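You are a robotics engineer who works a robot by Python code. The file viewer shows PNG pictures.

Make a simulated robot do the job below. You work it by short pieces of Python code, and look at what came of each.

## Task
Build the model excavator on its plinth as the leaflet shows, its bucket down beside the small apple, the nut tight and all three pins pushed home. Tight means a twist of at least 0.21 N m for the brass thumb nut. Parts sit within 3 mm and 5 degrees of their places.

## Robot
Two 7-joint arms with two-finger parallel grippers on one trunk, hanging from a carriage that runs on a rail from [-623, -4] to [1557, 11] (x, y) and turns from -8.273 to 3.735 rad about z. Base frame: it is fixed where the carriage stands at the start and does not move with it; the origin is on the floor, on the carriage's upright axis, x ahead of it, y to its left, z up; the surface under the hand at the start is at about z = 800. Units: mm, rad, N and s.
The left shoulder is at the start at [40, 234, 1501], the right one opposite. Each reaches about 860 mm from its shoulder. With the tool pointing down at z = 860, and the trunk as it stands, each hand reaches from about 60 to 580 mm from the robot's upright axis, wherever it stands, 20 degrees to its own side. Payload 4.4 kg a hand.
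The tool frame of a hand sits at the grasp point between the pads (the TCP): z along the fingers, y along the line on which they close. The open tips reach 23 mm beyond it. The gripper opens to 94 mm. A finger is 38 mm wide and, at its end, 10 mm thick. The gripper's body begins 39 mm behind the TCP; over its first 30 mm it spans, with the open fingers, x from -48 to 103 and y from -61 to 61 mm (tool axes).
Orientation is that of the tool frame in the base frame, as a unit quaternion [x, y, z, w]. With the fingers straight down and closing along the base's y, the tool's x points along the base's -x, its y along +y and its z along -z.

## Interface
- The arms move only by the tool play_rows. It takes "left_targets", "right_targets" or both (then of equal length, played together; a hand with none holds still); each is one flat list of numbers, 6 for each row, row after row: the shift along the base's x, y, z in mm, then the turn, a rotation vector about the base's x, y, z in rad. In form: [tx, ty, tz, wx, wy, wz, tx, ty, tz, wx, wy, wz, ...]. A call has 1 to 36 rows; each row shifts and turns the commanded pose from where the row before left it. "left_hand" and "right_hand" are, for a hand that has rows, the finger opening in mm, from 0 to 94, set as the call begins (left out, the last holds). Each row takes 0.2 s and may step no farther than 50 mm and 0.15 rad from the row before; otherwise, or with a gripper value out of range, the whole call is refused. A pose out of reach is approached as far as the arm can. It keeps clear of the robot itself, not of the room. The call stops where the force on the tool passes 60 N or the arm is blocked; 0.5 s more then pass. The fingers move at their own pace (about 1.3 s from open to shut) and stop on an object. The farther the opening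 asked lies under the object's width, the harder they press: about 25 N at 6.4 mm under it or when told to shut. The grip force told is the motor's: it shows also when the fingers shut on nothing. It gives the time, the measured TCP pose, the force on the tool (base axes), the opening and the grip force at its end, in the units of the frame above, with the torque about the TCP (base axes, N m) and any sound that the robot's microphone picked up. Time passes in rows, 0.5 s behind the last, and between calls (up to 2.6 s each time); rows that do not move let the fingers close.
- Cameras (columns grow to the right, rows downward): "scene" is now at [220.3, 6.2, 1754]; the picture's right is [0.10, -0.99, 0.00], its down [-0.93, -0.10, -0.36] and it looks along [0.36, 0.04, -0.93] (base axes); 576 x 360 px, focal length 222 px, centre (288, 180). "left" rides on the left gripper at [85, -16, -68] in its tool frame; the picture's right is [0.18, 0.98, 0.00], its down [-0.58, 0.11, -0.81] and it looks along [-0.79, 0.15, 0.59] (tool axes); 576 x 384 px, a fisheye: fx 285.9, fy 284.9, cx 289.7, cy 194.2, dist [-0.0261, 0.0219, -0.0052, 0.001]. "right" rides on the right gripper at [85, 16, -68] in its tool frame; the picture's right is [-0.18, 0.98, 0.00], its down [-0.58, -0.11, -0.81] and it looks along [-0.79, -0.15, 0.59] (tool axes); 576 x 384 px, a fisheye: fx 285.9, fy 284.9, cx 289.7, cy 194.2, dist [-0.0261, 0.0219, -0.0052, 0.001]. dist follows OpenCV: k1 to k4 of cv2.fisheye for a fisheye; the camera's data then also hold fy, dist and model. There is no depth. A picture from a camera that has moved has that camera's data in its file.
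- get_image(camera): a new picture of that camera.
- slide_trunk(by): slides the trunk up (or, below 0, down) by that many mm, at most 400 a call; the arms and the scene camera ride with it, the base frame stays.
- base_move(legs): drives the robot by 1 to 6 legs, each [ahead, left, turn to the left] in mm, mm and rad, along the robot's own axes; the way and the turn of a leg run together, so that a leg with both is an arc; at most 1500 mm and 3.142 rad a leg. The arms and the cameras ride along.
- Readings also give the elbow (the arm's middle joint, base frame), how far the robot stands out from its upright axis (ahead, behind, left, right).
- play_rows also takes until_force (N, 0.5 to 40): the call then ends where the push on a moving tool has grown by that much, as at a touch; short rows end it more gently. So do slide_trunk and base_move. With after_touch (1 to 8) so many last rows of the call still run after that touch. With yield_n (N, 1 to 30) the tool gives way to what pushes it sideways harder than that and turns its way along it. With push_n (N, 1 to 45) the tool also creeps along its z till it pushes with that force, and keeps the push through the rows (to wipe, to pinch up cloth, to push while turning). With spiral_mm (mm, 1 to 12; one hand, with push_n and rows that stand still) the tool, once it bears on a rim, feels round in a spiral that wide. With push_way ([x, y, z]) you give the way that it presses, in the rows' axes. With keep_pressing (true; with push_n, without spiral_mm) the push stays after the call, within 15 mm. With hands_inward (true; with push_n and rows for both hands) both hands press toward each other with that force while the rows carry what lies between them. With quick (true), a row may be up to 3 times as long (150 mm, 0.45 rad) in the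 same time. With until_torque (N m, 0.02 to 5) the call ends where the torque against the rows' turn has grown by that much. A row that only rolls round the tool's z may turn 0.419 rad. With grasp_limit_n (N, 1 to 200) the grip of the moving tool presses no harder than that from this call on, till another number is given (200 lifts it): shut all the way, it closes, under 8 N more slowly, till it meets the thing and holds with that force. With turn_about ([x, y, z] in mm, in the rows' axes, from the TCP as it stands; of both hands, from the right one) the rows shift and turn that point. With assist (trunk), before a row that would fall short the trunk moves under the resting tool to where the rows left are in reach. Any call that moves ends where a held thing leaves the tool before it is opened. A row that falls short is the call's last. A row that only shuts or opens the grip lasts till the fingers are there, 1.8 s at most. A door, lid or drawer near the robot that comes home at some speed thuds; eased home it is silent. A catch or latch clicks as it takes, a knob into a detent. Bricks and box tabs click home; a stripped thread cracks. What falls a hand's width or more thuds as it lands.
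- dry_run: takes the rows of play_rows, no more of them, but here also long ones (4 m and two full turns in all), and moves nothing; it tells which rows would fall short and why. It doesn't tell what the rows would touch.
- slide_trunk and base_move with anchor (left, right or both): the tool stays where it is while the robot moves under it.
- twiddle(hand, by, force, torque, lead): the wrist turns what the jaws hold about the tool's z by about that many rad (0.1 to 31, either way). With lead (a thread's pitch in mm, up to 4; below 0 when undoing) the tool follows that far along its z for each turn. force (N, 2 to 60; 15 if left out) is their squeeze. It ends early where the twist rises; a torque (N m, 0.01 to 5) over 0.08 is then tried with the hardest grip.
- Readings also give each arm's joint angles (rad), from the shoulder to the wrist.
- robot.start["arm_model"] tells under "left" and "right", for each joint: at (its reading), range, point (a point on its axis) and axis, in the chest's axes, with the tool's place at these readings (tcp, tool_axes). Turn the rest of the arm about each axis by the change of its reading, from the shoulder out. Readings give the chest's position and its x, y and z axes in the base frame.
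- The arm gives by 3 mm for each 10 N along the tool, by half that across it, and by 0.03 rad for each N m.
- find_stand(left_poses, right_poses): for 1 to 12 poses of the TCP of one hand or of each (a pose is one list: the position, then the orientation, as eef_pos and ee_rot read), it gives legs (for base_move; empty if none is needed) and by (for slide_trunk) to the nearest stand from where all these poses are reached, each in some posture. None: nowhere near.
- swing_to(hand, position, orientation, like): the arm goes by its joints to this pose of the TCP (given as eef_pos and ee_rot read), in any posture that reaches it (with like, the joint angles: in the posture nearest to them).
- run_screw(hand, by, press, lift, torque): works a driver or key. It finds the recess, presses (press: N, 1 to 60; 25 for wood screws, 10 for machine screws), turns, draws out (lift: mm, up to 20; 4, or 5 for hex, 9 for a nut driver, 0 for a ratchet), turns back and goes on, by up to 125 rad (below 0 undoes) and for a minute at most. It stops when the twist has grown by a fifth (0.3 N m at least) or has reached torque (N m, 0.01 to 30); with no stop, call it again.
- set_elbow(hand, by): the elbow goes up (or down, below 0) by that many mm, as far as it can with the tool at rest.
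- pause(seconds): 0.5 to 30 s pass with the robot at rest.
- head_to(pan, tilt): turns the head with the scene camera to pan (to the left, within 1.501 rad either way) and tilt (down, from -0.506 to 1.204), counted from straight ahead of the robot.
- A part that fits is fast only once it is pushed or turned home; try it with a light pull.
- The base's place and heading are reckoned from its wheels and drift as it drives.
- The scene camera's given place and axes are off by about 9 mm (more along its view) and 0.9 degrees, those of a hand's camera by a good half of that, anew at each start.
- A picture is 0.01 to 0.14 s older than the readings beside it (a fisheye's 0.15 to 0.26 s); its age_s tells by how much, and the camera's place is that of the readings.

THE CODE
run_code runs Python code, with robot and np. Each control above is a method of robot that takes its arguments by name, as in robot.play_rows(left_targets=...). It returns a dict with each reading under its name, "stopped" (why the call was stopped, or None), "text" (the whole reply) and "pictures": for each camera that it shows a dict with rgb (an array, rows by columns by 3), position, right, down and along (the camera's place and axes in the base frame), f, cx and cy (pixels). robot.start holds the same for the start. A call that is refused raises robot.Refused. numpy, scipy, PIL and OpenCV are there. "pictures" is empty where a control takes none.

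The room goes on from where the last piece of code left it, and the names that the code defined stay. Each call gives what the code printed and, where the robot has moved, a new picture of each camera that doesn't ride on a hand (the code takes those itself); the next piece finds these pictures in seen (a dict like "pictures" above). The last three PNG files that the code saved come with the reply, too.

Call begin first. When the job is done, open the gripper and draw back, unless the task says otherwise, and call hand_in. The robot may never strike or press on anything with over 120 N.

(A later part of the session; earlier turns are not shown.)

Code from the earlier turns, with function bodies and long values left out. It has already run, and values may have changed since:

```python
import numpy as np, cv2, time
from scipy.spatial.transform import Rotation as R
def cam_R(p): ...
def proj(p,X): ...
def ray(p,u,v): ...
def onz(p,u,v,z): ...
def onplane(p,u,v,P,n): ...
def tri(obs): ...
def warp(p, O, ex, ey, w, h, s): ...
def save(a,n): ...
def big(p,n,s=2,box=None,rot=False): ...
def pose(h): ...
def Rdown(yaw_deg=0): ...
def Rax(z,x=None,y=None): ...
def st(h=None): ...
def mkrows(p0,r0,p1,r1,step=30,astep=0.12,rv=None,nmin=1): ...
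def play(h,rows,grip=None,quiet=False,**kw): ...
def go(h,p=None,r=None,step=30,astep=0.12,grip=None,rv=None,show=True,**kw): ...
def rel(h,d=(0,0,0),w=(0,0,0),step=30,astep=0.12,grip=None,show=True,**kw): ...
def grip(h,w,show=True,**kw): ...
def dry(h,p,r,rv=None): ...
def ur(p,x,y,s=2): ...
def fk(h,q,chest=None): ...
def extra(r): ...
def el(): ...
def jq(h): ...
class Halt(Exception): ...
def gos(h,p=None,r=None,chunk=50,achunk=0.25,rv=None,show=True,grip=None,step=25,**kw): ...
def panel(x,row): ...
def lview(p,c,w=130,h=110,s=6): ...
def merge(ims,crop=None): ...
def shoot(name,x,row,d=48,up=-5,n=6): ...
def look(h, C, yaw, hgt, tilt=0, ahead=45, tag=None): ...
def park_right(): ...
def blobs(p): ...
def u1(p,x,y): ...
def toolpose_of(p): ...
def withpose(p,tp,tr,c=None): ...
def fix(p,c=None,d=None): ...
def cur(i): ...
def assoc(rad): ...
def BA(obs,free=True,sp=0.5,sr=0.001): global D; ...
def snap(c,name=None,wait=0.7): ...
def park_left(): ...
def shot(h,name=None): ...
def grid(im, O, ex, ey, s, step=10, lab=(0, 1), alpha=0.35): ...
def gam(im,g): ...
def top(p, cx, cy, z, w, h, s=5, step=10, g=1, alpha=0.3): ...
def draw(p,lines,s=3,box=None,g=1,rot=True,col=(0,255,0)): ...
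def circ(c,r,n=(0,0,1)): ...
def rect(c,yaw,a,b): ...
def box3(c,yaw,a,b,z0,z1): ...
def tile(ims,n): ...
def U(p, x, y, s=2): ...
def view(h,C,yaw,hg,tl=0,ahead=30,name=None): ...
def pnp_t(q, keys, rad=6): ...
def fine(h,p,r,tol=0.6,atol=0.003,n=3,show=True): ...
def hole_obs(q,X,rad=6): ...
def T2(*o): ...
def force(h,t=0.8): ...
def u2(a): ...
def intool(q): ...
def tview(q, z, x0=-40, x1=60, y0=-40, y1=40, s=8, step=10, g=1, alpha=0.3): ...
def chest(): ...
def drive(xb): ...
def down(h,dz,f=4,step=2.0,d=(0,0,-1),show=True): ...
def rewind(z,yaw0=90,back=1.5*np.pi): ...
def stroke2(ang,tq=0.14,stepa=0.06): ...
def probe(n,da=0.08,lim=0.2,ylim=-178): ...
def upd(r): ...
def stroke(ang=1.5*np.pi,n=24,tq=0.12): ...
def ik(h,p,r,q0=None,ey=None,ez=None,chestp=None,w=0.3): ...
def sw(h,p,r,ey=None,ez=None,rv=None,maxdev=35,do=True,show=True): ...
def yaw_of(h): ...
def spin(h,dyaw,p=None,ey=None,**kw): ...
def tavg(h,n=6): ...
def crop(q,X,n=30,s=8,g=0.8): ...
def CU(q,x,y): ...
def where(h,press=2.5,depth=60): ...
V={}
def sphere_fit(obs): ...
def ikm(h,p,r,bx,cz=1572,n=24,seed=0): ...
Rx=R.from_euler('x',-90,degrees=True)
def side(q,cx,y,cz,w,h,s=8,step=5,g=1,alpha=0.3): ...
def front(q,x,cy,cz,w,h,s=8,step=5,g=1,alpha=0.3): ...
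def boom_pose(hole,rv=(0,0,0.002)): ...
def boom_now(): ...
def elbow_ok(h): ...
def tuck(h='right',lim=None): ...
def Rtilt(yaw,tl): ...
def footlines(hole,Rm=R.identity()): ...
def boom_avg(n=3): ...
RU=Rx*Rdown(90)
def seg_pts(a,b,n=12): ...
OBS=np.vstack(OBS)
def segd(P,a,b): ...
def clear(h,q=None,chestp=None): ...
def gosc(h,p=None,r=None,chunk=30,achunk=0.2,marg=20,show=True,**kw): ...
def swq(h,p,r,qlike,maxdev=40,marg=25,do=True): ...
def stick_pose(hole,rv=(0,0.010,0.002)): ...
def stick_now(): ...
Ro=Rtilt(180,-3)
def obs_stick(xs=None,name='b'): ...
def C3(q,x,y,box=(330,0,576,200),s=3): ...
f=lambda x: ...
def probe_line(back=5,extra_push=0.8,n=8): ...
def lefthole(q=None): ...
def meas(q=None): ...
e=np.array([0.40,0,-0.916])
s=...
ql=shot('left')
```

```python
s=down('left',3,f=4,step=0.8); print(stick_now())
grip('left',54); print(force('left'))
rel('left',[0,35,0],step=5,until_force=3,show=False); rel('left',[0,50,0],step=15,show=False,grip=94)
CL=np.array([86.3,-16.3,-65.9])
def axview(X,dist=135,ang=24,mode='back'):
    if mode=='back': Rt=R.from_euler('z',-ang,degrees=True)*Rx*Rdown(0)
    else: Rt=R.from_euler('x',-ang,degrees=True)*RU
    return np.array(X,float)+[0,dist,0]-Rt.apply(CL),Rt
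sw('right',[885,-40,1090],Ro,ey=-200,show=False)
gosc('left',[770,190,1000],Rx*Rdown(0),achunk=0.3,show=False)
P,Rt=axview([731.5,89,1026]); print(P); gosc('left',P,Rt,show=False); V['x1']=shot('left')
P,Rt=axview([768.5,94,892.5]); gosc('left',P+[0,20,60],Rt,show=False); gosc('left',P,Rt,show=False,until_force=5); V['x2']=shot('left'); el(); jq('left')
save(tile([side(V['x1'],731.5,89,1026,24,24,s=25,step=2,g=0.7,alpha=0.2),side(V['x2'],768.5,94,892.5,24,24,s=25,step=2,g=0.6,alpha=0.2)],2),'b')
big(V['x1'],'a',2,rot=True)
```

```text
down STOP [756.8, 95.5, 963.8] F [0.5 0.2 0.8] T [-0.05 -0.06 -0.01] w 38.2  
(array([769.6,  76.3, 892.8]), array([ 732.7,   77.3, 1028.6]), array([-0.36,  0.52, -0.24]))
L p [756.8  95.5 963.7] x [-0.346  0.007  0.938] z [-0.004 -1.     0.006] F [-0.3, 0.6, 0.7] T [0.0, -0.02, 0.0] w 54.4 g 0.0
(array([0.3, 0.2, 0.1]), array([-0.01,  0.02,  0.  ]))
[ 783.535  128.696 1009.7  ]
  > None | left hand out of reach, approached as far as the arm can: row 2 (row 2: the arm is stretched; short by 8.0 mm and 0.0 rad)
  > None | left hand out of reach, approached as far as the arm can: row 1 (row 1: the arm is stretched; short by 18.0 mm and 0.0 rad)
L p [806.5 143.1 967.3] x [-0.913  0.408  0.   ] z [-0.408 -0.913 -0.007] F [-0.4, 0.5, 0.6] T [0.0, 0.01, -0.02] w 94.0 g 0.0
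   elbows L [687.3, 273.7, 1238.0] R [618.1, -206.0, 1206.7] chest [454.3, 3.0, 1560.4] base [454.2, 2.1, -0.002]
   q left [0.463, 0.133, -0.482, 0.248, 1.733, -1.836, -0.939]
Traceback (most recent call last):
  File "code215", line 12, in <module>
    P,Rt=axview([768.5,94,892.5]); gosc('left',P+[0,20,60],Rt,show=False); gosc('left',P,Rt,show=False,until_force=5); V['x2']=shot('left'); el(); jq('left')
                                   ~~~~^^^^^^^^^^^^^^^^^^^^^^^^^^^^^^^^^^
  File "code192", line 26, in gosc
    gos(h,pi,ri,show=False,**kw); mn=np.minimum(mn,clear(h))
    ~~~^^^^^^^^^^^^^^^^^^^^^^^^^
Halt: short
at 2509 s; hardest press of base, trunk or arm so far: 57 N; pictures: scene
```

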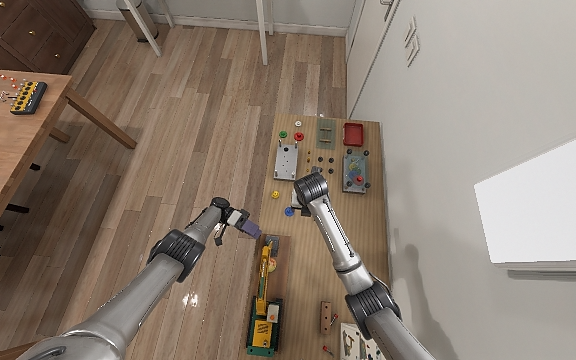

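```python
gos('left',[790,160,1020],Rx*Rdown(0),show=False)
sw('right',[885,-110,1120],Ro,ey=-210,show=False)
r=upd(robot.slide_trunk(by=-90)); print(r['stopped'],extra(r)); st(); el()
P,Rt=axview([768.5,94,892.5]); gosc('left',P+[0,20,40],Rt,show=False); gosc('left',P,Rt,show=False,until_force=5); V['x2']=shot('left'); el(); jq('left')
save(tile([side(V['x1'],731.5,89,1026,24,24,s=25,step=2,g=0.7,alpha=0.2),side(V['x2'],768.5,94,892.5,24,24,s=25,step=2,g=0.6,alpha=0.2)],2),'b')
big(V['x1'],'a',2,rot=True); print(V['x1']['position'],V['x2']['position'])
```

```text
None 
L p [791.7 159.5 929.3] x [-1.    -0.003  0.   ] z [ 0.003 -1.     0.003] F [0.2, 0.5, -0.7] T [0.0, 0.0, -0.01] w 94.0 g 0.1
R p [ 886.  -110.  1031.3] x [ 0.999 -0.002 -0.048] z [-0.048  0.    -0.999] F [-1.0, -0.6, -0.8] T [0.01, -0.01, -0.01] w 69.5 g 0.0
   elbows L [514.3, 335.5, 1106.3] R [617.7, -265.4, 1118.5] chest [454.1, 3.4, 1470.4] base [454.2, 2.1, -0.002]
  > None | left hand out of reach, approached as far as the arm can: row 1 (row 1: the arm is stretched; short by 13.0 mm and 0.0 rad)
L p [820.2 137.2 887.6] x [-0.915  0.404 -0.005] z [-0.404 -0.915 -0.004] F [0.5, -0.2, 0.5] T [0.06, -0.02, 0.05] w 94.0 g 0.0
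   elbows L [712.0, 257.0, 1161.8] R [616.7, -265.0, 1117.4] chest [454.0, 3.3, 1470.7] base [454.2, 2.1, -0.002]
   q left [0.543, 0.101, -0.574, 0.117, 1.81, -1.845, -0.99]
Traceback (most recent call last):
  File "code216", line 4, in <module>
    P,Rt=axview([768.5,94,892.5]); gosc('left',P+[0,20,40],Rt,show=False); gosc('left',P,Rt,show=False,until_force=5); V['x2']=shot('left'); el(); jq('left')
                                                                           ~~~~^^^^^^^^^^^^^^^^^^^^^^^^^^^^^^^^^^^^^^
  File "code192", line 26, in gosc
    gos(h,pi,ri,show=False,**kw); mn=np.minimum(mn,clear(h))
    ~~~^^^^^^^^^^^^^^^^^^^^^^^^^
Halt: short
at 2521 s; hardest press of base, trunk or arm so far: 57 N; pictures: scene
```

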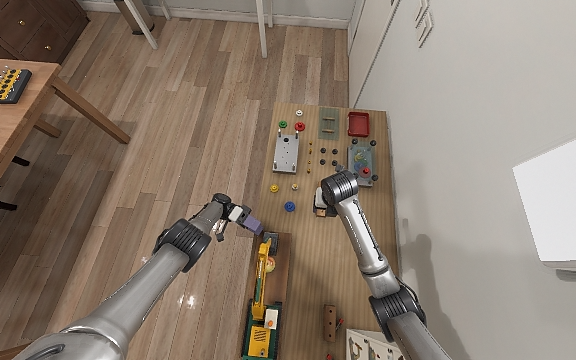

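```python
V['x2']=shot('left')
gos('left',[760,175,910],Rx*Rdown(0),show=False)
P,Rt=axview([545,93.5,897.3],dist=160); print(P); gosc('left',[680,190,900],Rt,show=False); gosc('left',P,Rt,until_force=5); V['x3']=shot('left'); jq('left')
save(tile([side(V['x1'],731.5,89,1026,24,24,s=20,step=2,g=0.7,alpha=0.15),side(V['x2'],768.5,94,892.5,24,24,s=20,step=2,g=0.6,alpha=0.15),side(V['x3'],545,93.5,897.3,24,24,s=20,step=2,g=0.6,alpha=0.15)],3),'b')
big(V['x1'],'a',2,rot=True); print(V['x1']['position'],V['x2']['position'],V['x3']['position'])
```

```text
[597.035 158.196 881.   ]
L p [597.3 157.2 881.6] x [-0.914  0.406 -0.001] z [-0.406 -0.914 -0.004] F [0.2, 0.2, -0.3] T [0.01, 0.01, 0.03] w 94.0 g 0.0
   elbows L [451.8, 374.8, 1123.3] R [619.2, -263.7, 1114.9] chest [454.0, 3.3, 1470.5] base [454.2, 2.1, -0.002]
   min clear [254 227 183 173 134 105 109 137]
   q left [-0.206, 0.414, -0.499, 1.197, 1.871, -1.609, -0.735]
[ 730.818  223.382 1027.087] [767.726 231.897 903.993] [545.289 251.721 899.074]
at 2532 s; hardest press of base, trunk or arm so far: 57 N; pictures: scene, b.png, a.png
```

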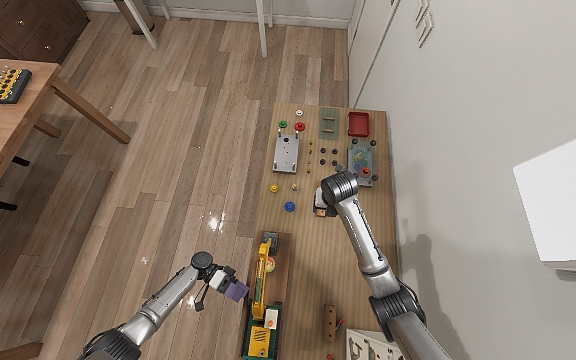

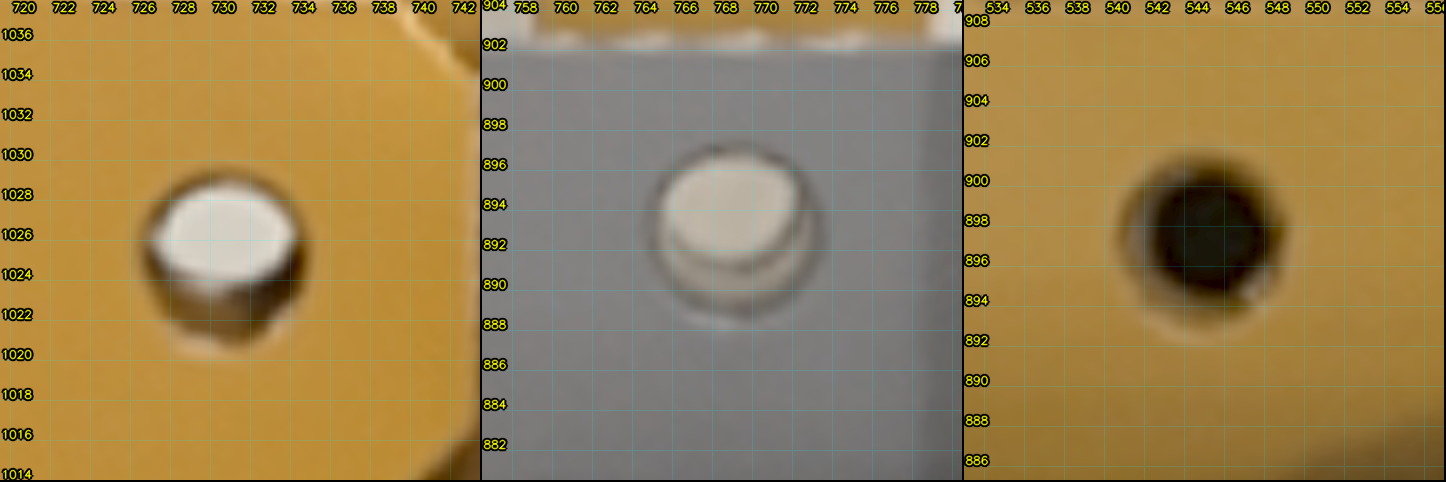

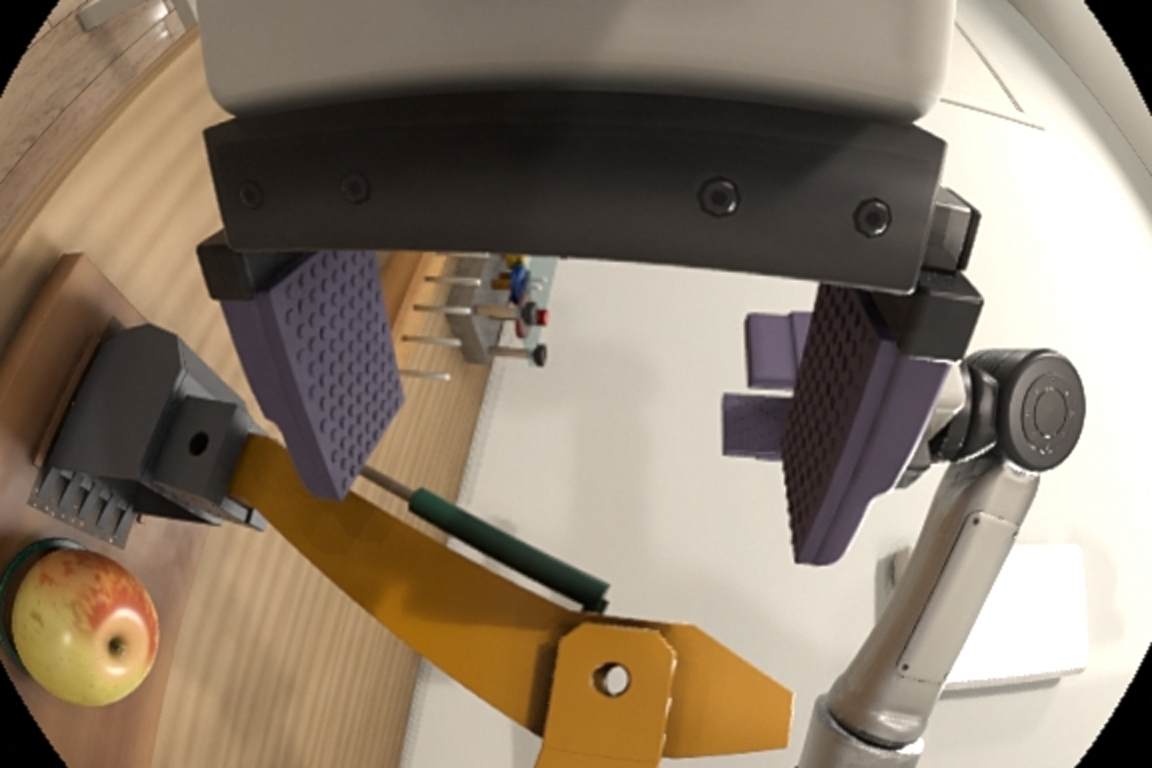

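```python
OBS=np.vstack([OBS]+[seg_pts([a[0],y,a[1]],[b[0],y,b[1]]) for y in (68,84) for a,b in (((758,902),(713,1013)),((713,1013),(717,1069)),((717,1069),(731,1069)),((731,1069),(757,1020)),((757,1020),(786,920)))])
gosc('left',[620,240,900],Rx*Rdown(0),show=False)
gosc('left',[760,260,980],Rx*Rdown(0),show=False)
r=upd(robot.slide_trunk(by=40)); el()
sw('right',[850,-130,1010],Rdown(170),ey=-215,show=False)
spin('right',-85,ey=-210,maxdev=45,show=False); spin('right',-85,ey=-210,maxdev=45,show=False)
sw('right',[790,-110,980],Rdown(0),ey=-200); jq('right')
drive(100); st()
```

```text
elbows L [477.5, 433.5, 1185.7] R [617.8, -266.3, 1151.7] chest [454.5, 4.4, 1508.7] base [454.2, 2.1, -0.002]
  sw q [-0.13 -0.06 -0.29  1.79 -0.09 -1.68  0.27] elbow [ 476. -200. 1137.] err 0.0 0.0 dev 1.0 sink 0.0 min ey -206.0
R p [ 790.4 -109.1  979.9] x [-1.     0.002 -0.002] z [ 0.002 -0.002 -1.   ] F [0.4, 0.4, 0.3] T [-0.01, 0.02, -0.01] w 69.5 g 0.1
   elbows L [479.2, 430.7, 1189.8] R [477.2, -198.9, 1135.6] chest [456.0, 3.2, 1511.2] base [454.2, 2.1, -0.002]
   q right [-0.127, -0.056, -0.3, 1.791, -0.094, -1.684, 0.281]
   elbows L [123.2, 428.4, 1189.9] R [118.7, -202.0, 1137.1] chest [98.5, 0.2, 1509.3] base [98.4, 0.1, -0.009]
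L p [ 405.   256.7 1021.8] x [-1.    -0.003  0.006] z [ 0.003 -1.     0.003] F [0.2, 0.1, 0.1] T [-0.01, 0.04, 0.01] w 94.0 g 0.1
R p [ 435.7 -113.7  979.2] x [-1.     0.008 -0.   ] z [-0.    -0.002 -1.   ] F [0.2, 0.6, -0.9] T [-0.03, -0.02, -0.03] w 69.5 g 0.1
at 2550 s; hardest press of base, trunk or arm so far: 57 N; pictures: scene
```

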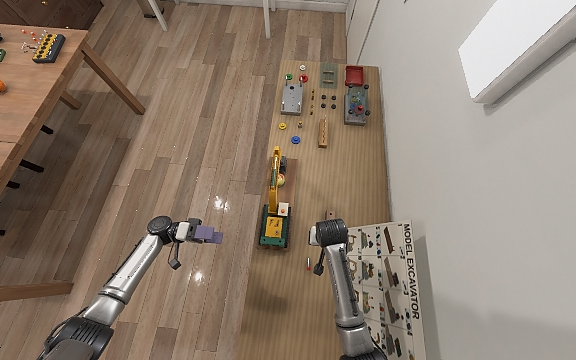

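```python
gos('right',[400,-90,920],Rdown(0),show=False)
V['p1']=view('right',[355,-85,805],0,70,tl=25,ahead=10); el(); jq('right')
V['p2']=view('right',[355,-85,805],0,50,tl=0,ahead=20); el()
V['p3']=view('right',[415,-185,805],0,90,tl=15,ahead=20); el()
big(V['p1'],'a',2,rot=True)
save(tile([top(V['p1'],355,-85,805,70,36,s=14,step=5,g=0.8),top(V['p2'],355,-85,805,70,36,s=14,step=5,g=0.8)],1),'b')
save(top(V['p3'],415,-188,805,60,70,s=12,step=5,g=0.8),'c')
```

```text
elbows L [123.2, 428.4, 1189.9] R [155.3, -178.3, 1140.3] chest [98.1, 0.1, 1509.3] base [98.1, -0.0, -0.009]
   q right [-0.033, -0.133, -0.267, 1.285, -0.023, -1.71, 0.288]
   elbows L [123.2, 428.4, 1189.9] R [53.7, -198.6, 1146.8] chest [98.1, 0.1, 1509.3] base [98.1, -0.0, -0.009]
   elbows L [123.2, 428.4, 1189.9] R [148.1, -243.6, 1132.8] chest [98.1, 0.1, 1509.3] base [98.1, -0.0, -0.009]
at 2560 s; hardest press of base, trunk or arm so far: 57 N; pictures: scene, a.png, b.png, c.png
```

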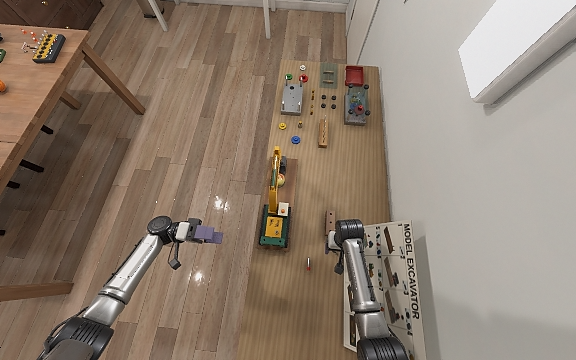

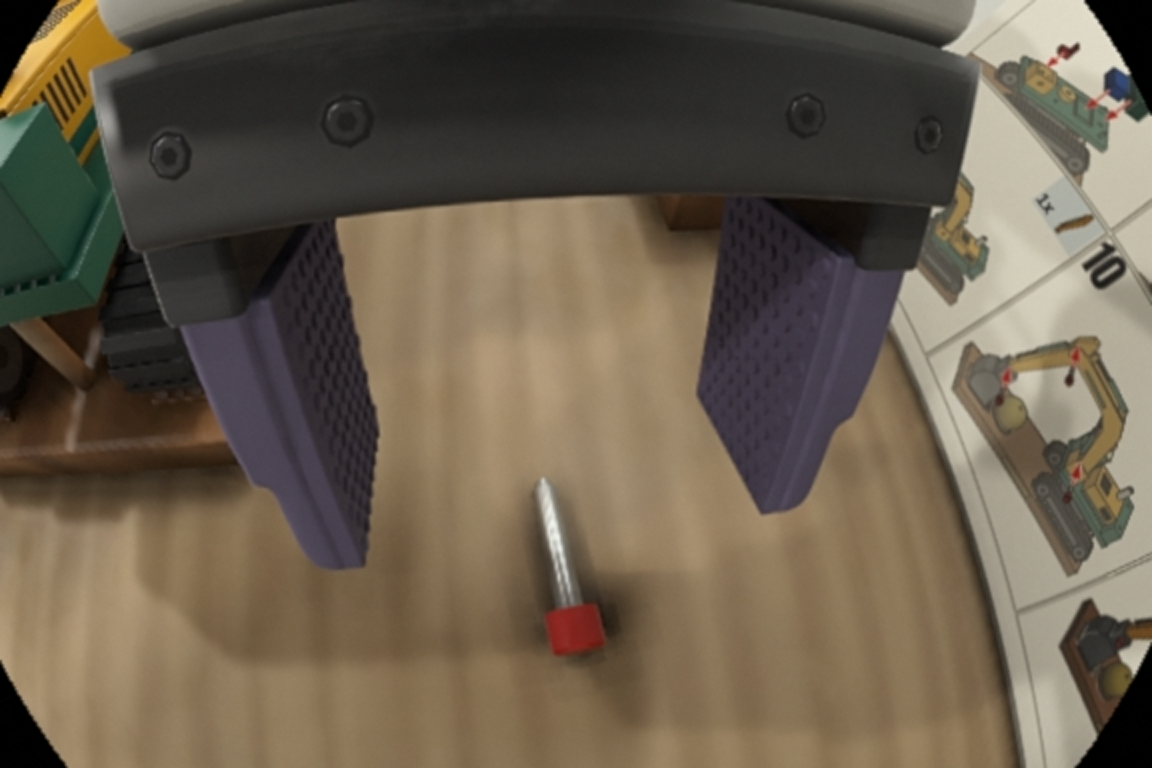

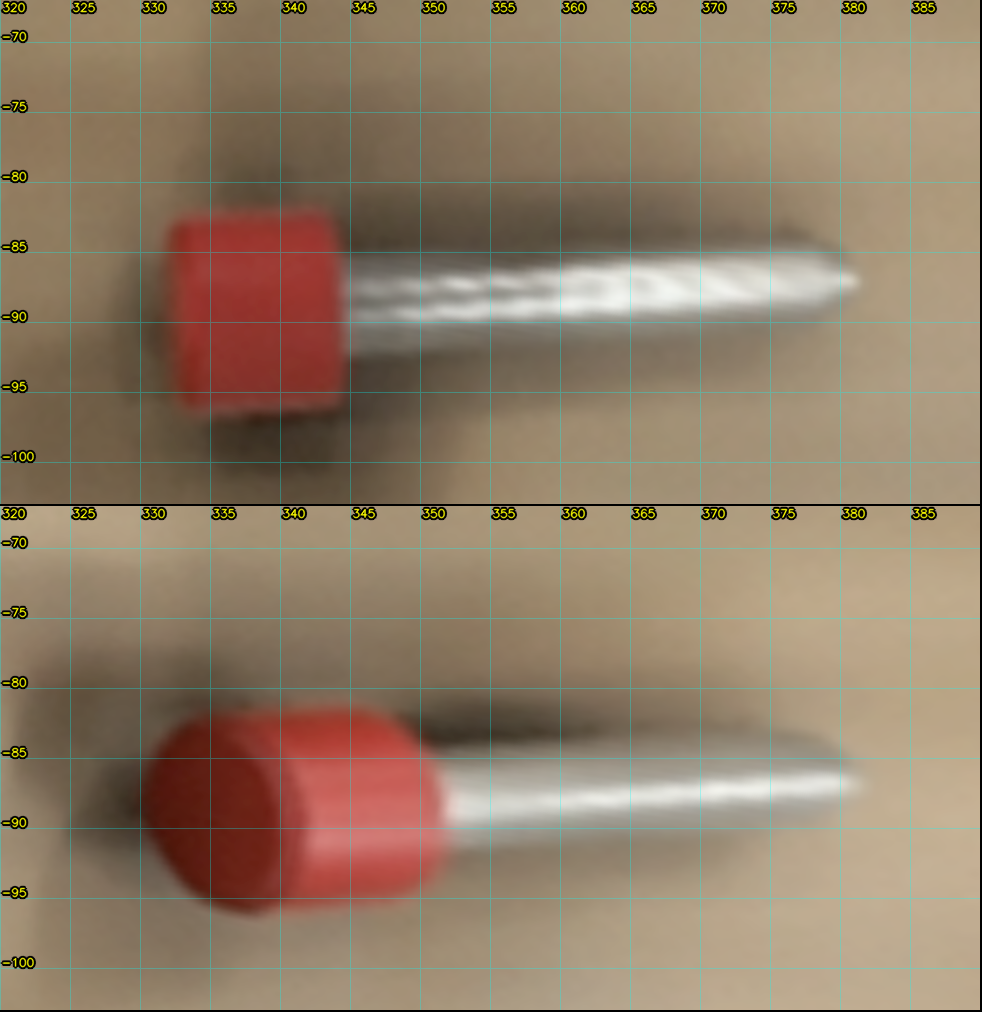

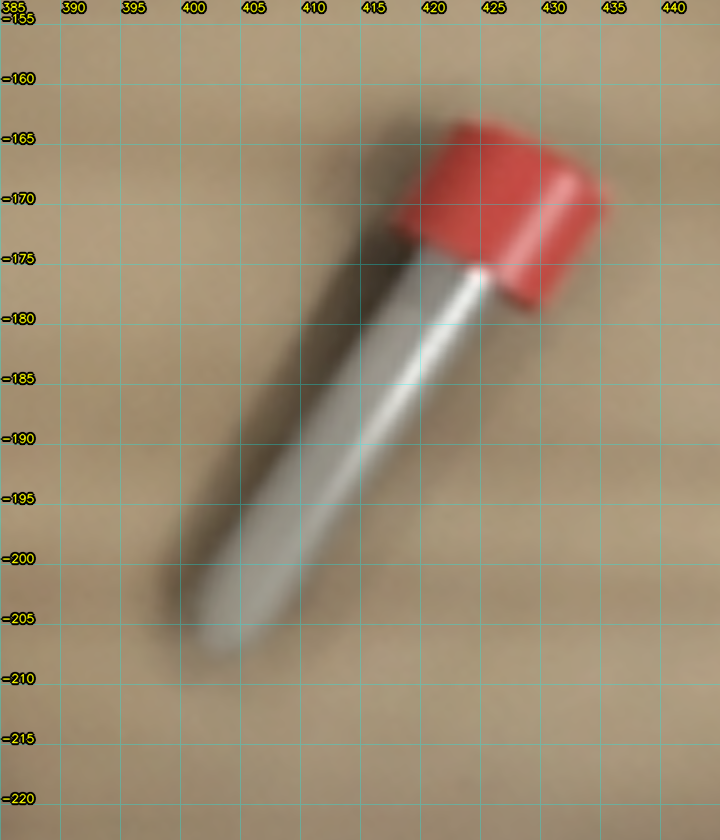

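```python
def pick_shank(under,yaw,op=20):
    P=np.r_[np.array(under)+23*u2(yaw)[:2],850]; Rt=Rdown(yaw)
    go('right',P,Rt,step=12,grip=op,show=False,until_force=5)
    P[2]=838; q=fine('right',P,Rt,n=2)
    save(tview(q,q['tp'][2]-805,-30,45,-16,16,s=14,step=5,g=0.7),'b'); return q
gos('right',[367,-87.6,900],Rdown(3.2),show=False,grip=20)
q=pick_shank([344,-88.9],3.2); el()
```

```text
fine 2 off [ 1.3 -1.1  1. ] [ 2.3  0.3 -0.3] F [-0.1, -0.2, -0.9]
   elbows L [123.2, 428.4, 1189.9] R [92.8, -202.6, 1136.4] chest [98.1, 0.1, 1509.3] base [98.1, -0.0, -0.009]
at 2569 s; hardest press of base, trunk or arm so far: 57 N; pictures: scene, b.png
```

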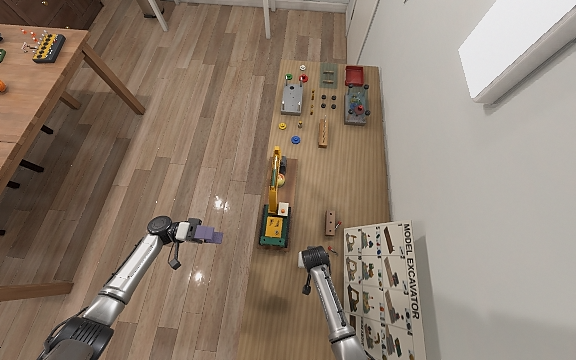

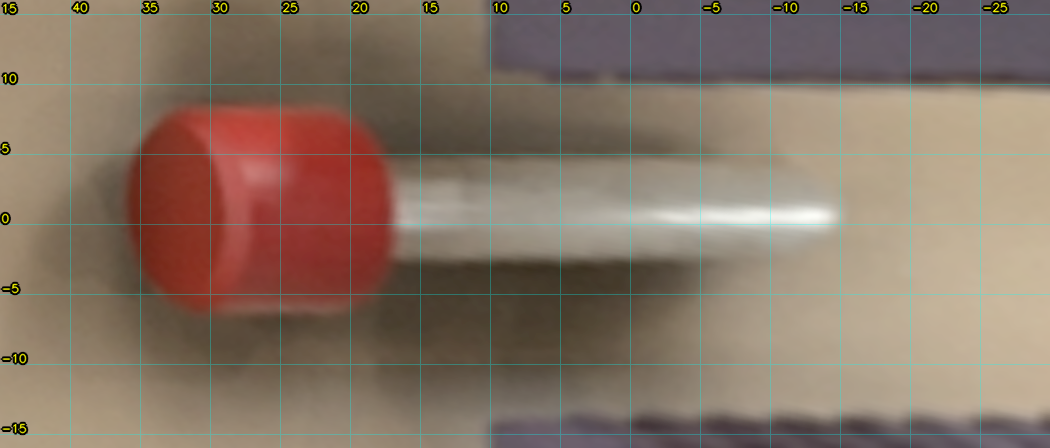

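```python
def grab_low(dy=0,dx=0):
    p,r=pose('right'); rel('right',r.apply([dx,dy,0])+[0,0,-9],step=4,show=False)
    down('right',10,f=3,step=1)
    rel('right',[0,0,0.5],show=False)
    grip('right',0,grasp_limit_n=200); print(force('right')); a=shot('right')
    rel('right',[0,0,12],step=3,show=False); rel('right',[0,0,40],step=12)
    b=shot('right'); zt=a['tp'][2]-806.5; print(a['tp'])
    save(tile([tview(x,zt,-30,45,-14,14,s=14,step=5,g=0.6) for x in (a,b)],1),'b'); return a,b
pa0,pa1=grab_low(1.1); big(pa1,'a',2,rot=True)
```

```text
down STOP [368.1, -88.7, 823.0] F [ 0.7 -0.6 -0.1] T [ 0.02 -0.01 -0.01] w 20.6  
R p [368.2 -88.6 823. ] x [-0.999 -0.054 -0.   ] z [-0.     0.002 -1.   ] F [0.0, 0.1, 0.4] T [-0.01, 0.02, -0.02] w 5.9 g 24.9
(array([-0.2,  0.3,  0.8]), array([-0.03,  0.  ,  0.04]))
R p [369.  -87.5 874.9] x [-0.998 -0.056 -0.   ] z [-0.     0.002 -1.   ] F [0.3, -0.6, -0.8] T [-0.01, 0.0, 0.03] w 5.9 g 24.5
[368.405 -87.828 823.095]
at 2578 s; hardest press of base, trunk or arm so far: 57 N; pictures: scene, b.png, a.png
```

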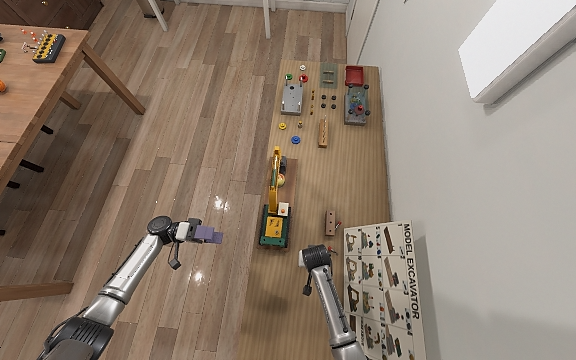

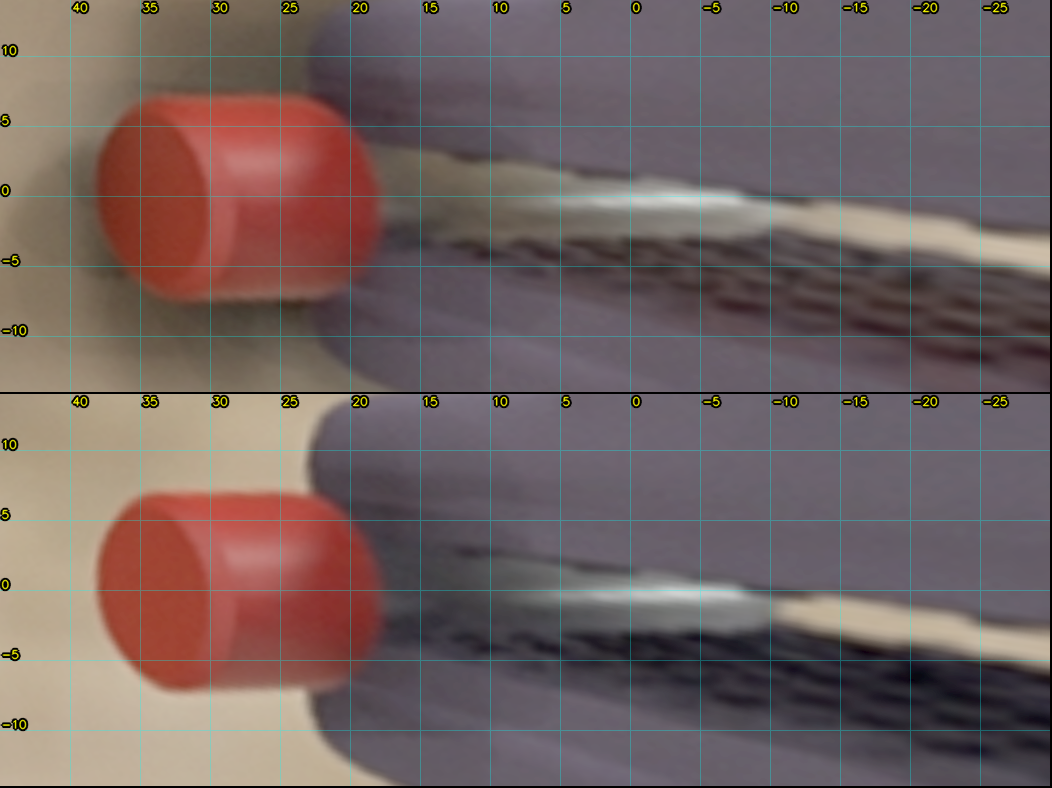

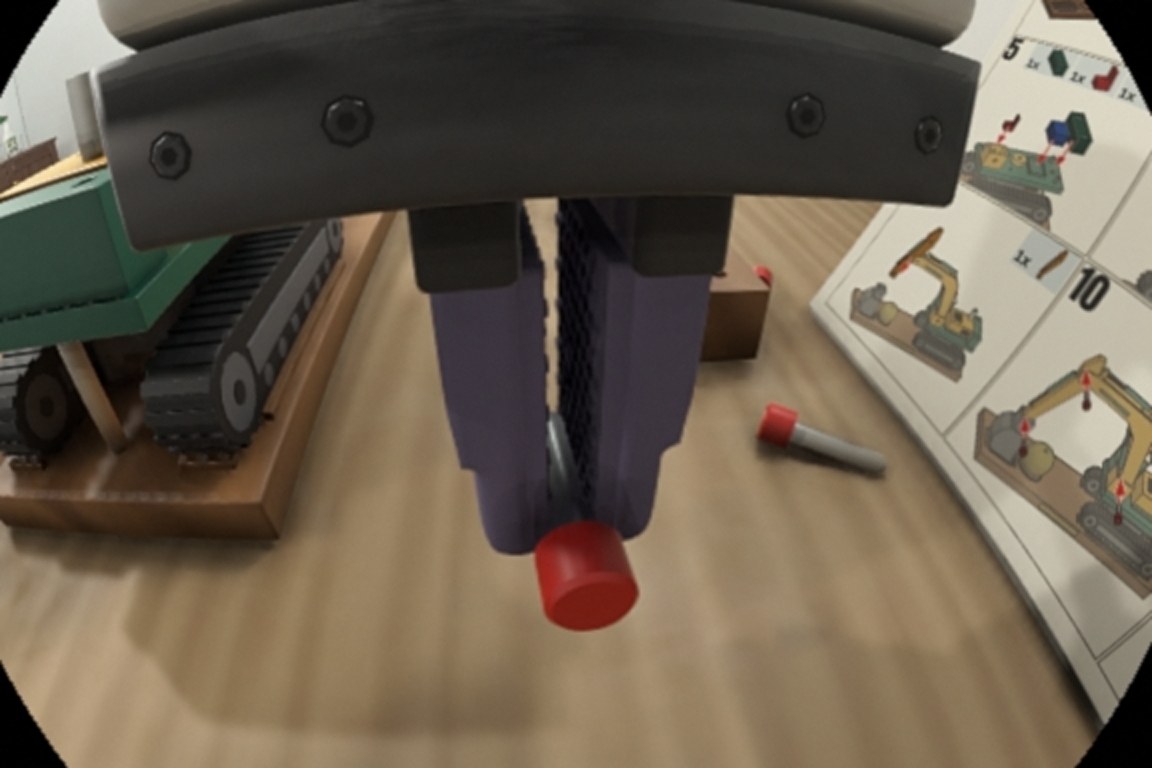

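```python
RH=R.from_euler('x',-5.5,degrees=True)*Rdown(-90)
RL=Rx*Rdown(0)
gos('right',[350,-70,950],Rdown(3),show=False)
sw('right',[345,-20,965],RH,ey=-200,rv=(RH*pose('right')[1].inv()).as_rotvec()); jq('right')
p,r=pose('right'); Hend=p+r.apply([34.5,0,15.3]); print(Hend)
gosc('left',[Hend[0],200,Hend[2]+30],RL,show=False,grip=30)
gosc('left',Hend+[0,50,0],RL,step=12,until_force=4,marg=10); jq('left')
ql=shot('left'); qr=shot('right'); big(ql,'a',2,rot=True); big(qr,'b',2,rot=True)
dry('left',Hend+[0,12.3,0],RL)
```

```text
sw q [-0.21 -0.04 -0.66  1.77 -0.24 -1.68  2.19] elbow [  82. -199. 1139.] err 0.0 0.0 dev 3.0 sink 0.0 min ey -199.0
R p [345.7 -20.2 965. ] x [-0.006  0.996 -0.092] z [-0.001 -0.092 -0.996] F [0.0, 0.0, -0.5] T [0.02, 0.03, -0.01] w 5.9 g 25.6
   elbows L [123.2, 428.4, 1189.9] R [75.2, -188.0, 1145.6] chest [98.1, 0.2, 1509.6] base [98.1, -0.0, -0.009]
   q right [-0.234, -0.073, -0.614, 1.766, -0.271, -1.665, 2.135]
[345.485  12.748 946.595]
L p [348.2  61.1 945.2] x [-1.    -0.001  0.004] z [ 0.001 -1.     0.003] F [-0.6, -0.1, 0.1] T [-0.01, 0.0, 0.0] w 30.2 g 0.0
   elbows L [103.5, 313.4, 1146.2] R [75.2, -188.0, 1145.6] chest [98.1, 0.1, 1509.6] base [98.1, -0.0, -0.009]
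   min clear [371 282  90  80  45  37  21  94]
   q left [-0.178, 0.251, -0.426, 1.269, 1.962, -1.25, -0.592]
every row is in reach
at 2595 s; hardest press of base, trunk or arm so far: 57 N; pictures: scene, a.png, b.png
```

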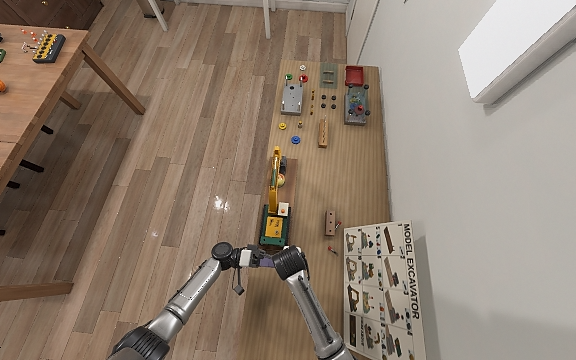

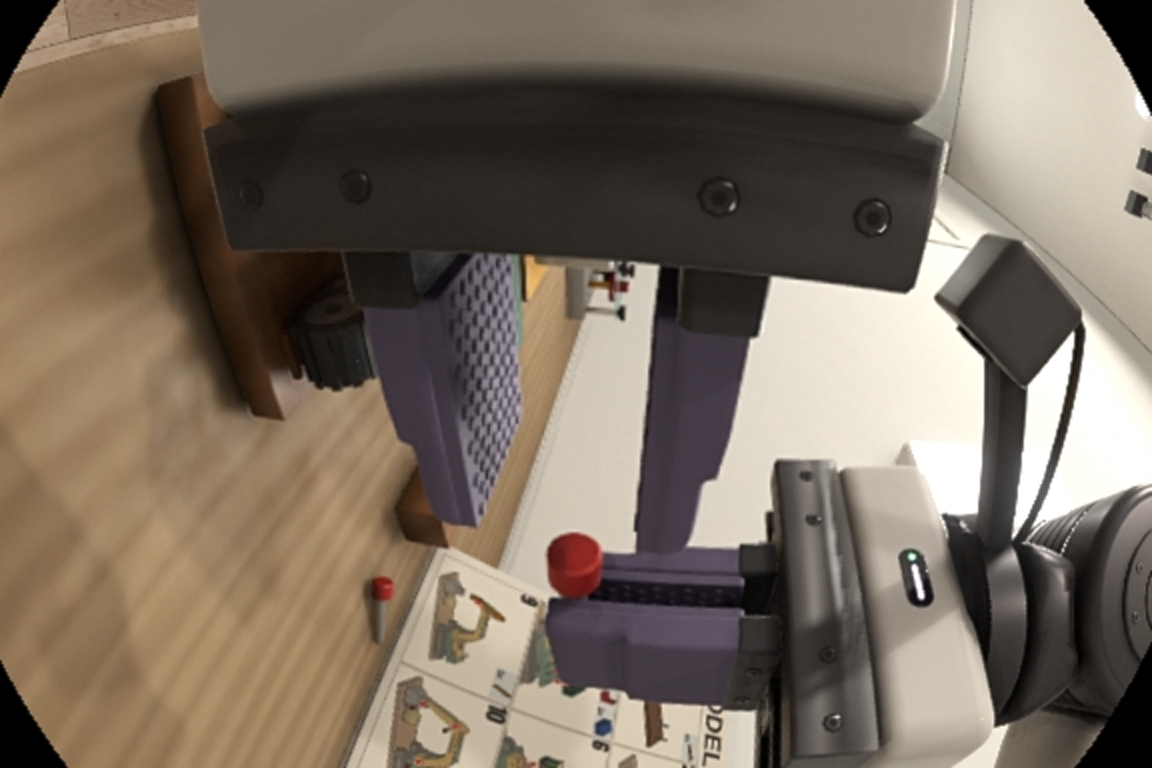

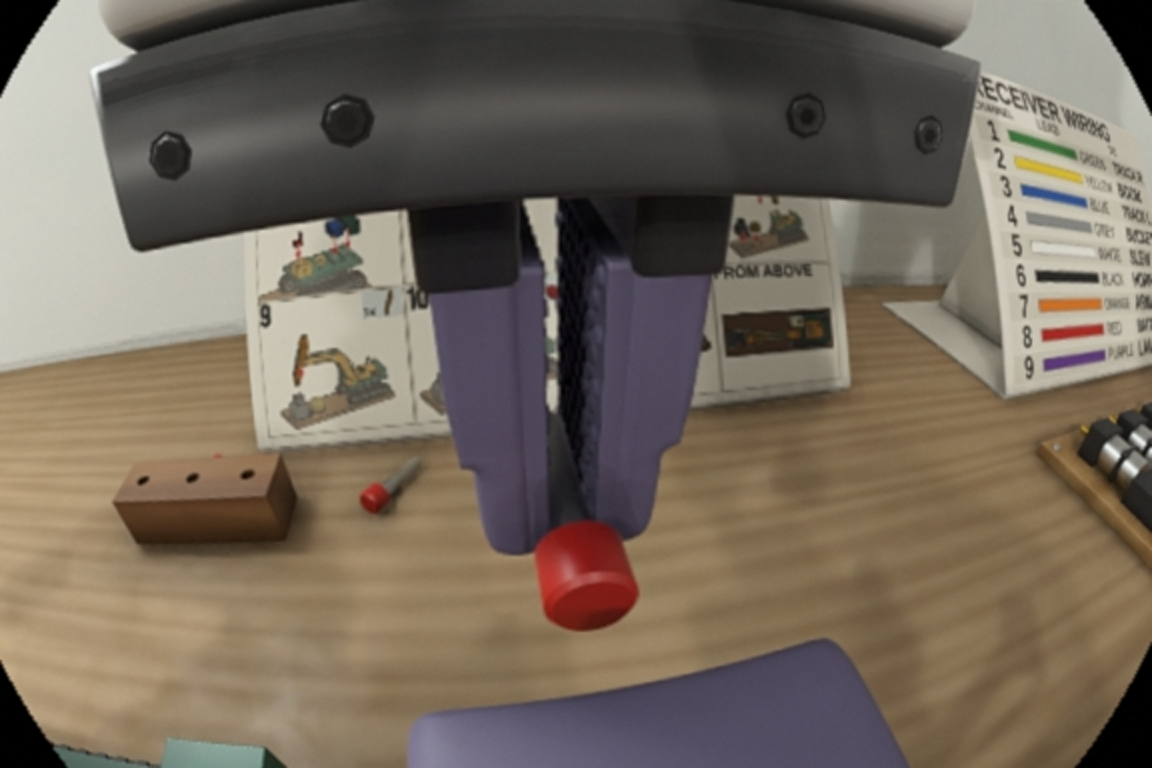

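```python
ti=intool(ql)
print('right cam corner in left tool',onplane(*U(ti,935,300),[10,0,0],[1,0,0]).round(0),onplane(*U(ti,935,300),[25,0,0],[1,0,0]).round(0))
def head_in(q,guess,n=28):
    # centroid of the red head, as a ray in the tool frame
    t=intool(q); u,v=proj(t,guess); u=int(u); v=int(v); a=q['rgb'][max(0,v-n):v+n,u-n:u+n].astype(float)
    m=(a[...,0]>1.7*a[...,1])&(a[...,0]>1.7*a[...,2])&(a[...,0]>35); jj,ii=np.nonzero(m)
    return (t,u-n+ii.mean(),max(0,v-n)+jj.mean()),m.sum()
o,n=head_in(ql,[0,0,55]); print(n)
p,r=pose('right'); Hc=p+r.apply([29,0,15.8]); Ht=ql['tr'].inv().apply(Hc-ql['tp']); print('by kinematics',Ht.round(1),'by camera at that x',onplane(*o,Ht,[1,0,0]).round(1),'at that z',onplane(*o,Ht,[0,0,1]).round(1))
```

```text
right cam corner in left tool [ 10. -59. -32.] [ 25. -51. -39.]
731
by kinematics [ 2.  -0.7 53.9] by camera at that x [ 2.  -0.9 54.3] at that z [ 2.3 -1.  53.9]
at 2595 s; hardest press of base, trunk or arm so far: 57 N; pictures: none, as the robot has not moved
```

```python
d=ql['tr'].apply([2.0,-0.9,0]); rel('left',d+[0,-14,0],step=5,show=False,until_force=4)
down('left',22,f=4,step=2,d=(0,-1,0))
ql=shot('left'); o,n=head_in(ql,[0,0,18],40)
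p,r=pose('right'); Hc=p+r.apply([29,0,15.8]); Ht=ql['tr'].inv().apply(Hc-ql['tp']); print(n,'by kinematics',Ht.round(1),'by camera',onplane(*o,Ht,[1,0,0]).round(1))
qr=shot('right'); big(ql,'a',2,rot=True); big(qr,'b',2,rot=True)
```

```text
down free [344.0, 24.9, 947.0] F [0.3 0.  0.1] T [-0.02  0.01 -0.04] w 30.2  
903 by kinematics [-0.7  0.3 17.6] by camera [-0.7  0.7 18.5]
at 2601 s; hardest press of base, trunk or arm so far: 57 N; pictures: scene, a.png, b.png
```

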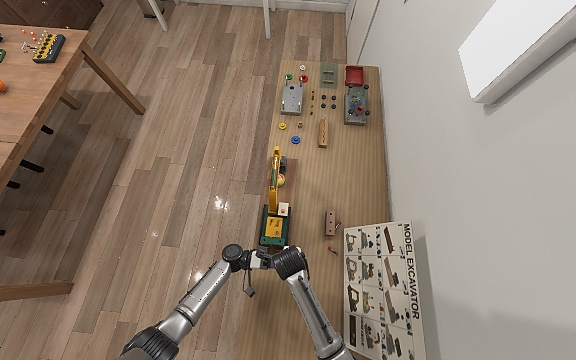

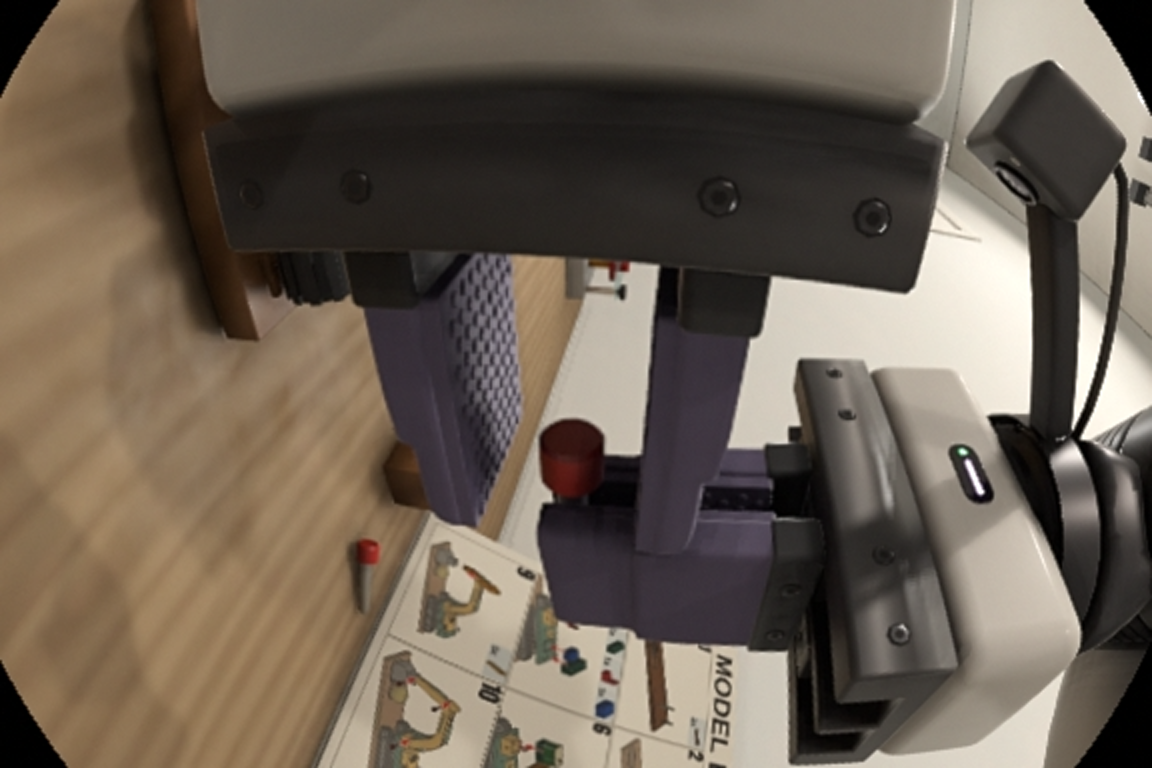

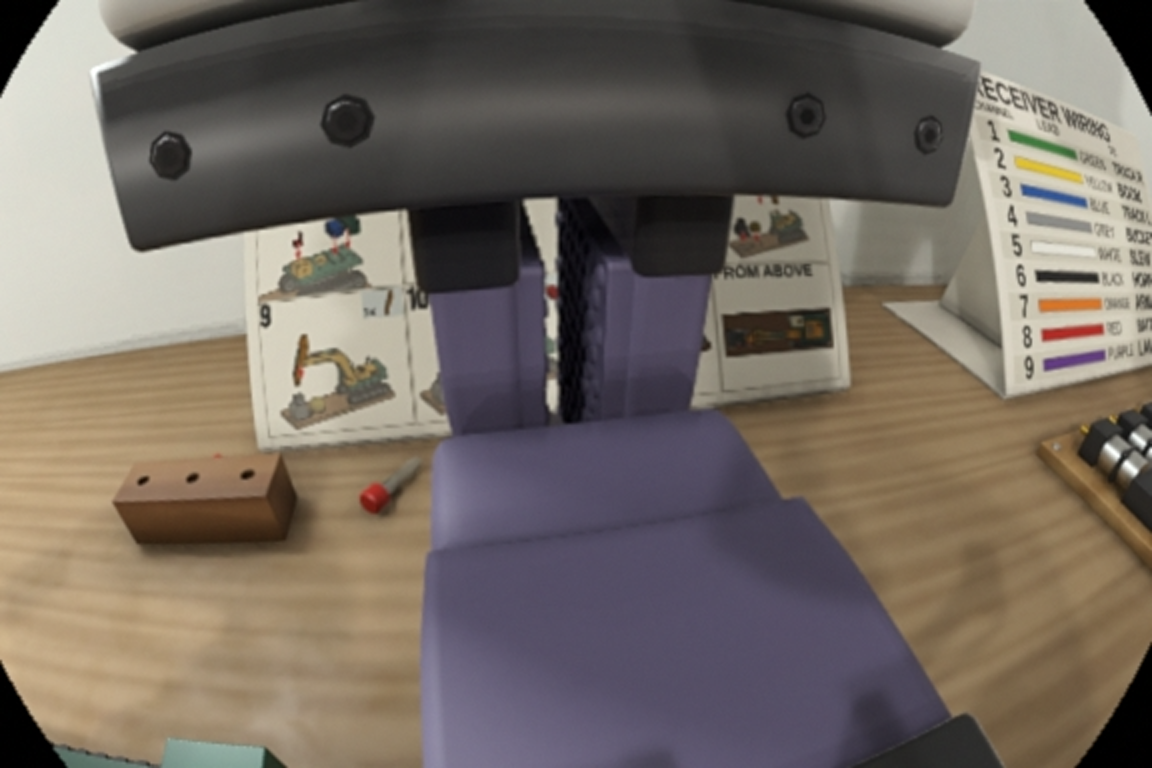

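```python
grip('left',0,grasp_limit_n=200); print(force('left'))
grip('right',26); print(force('left'))
rel('left',[0,60,0],step=6,until_force=4)
ql=shot('left'); big(ql,'a',2,rot=True)
def pinview(q,name='b',g=0.7):
    t=intool(q); im=warp(t,[0,16,0],[0,0,1],[0,-1,0],75,32,14); im=grid(gam(im,g),(0,16),1,-1,14,5,alpha=0.25)
    if name: save(im,name)
    return im
pinview(ql); qr=shot('right'); big(qr,'c',2,rot=True)
```

```text
L p [343.9  25.  947. ] x [-1.    -0.001  0.004] z [ 0.001 -1.    -0.   ] F [-0.1, 0.0, -0.5] T [0.03, -0.01, 0.03] w 12.7 g 25.5
(array([-0.1, -0.3,  0.4]), array([-0.01, -0.04,  0.02]))
R p [345.5 -20.1 965. ] x [-0.001  0.996 -0.095] z [-0.001 -0.095 -0.996] F [0.4, -0.5, 0.2] T [0.02, -0.01, 0.01] w 25.8 g 0.1
(array([0., 0., 0.]), array([ 0.01,  0.  , -0.01]))
L p [344.   86.8 946.2] x [-1.    -0.001  0.004] z [ 0.001 -1.    -0.   ] F [1.2, -0.1, 1.2] T [-0.01, 0.02, 0.0] w 12.7 g 25.4
at 2609 s; hardest press of base, trunk or arm so far: 57 N; pictures: scene, a.png, b.png, c.png
```

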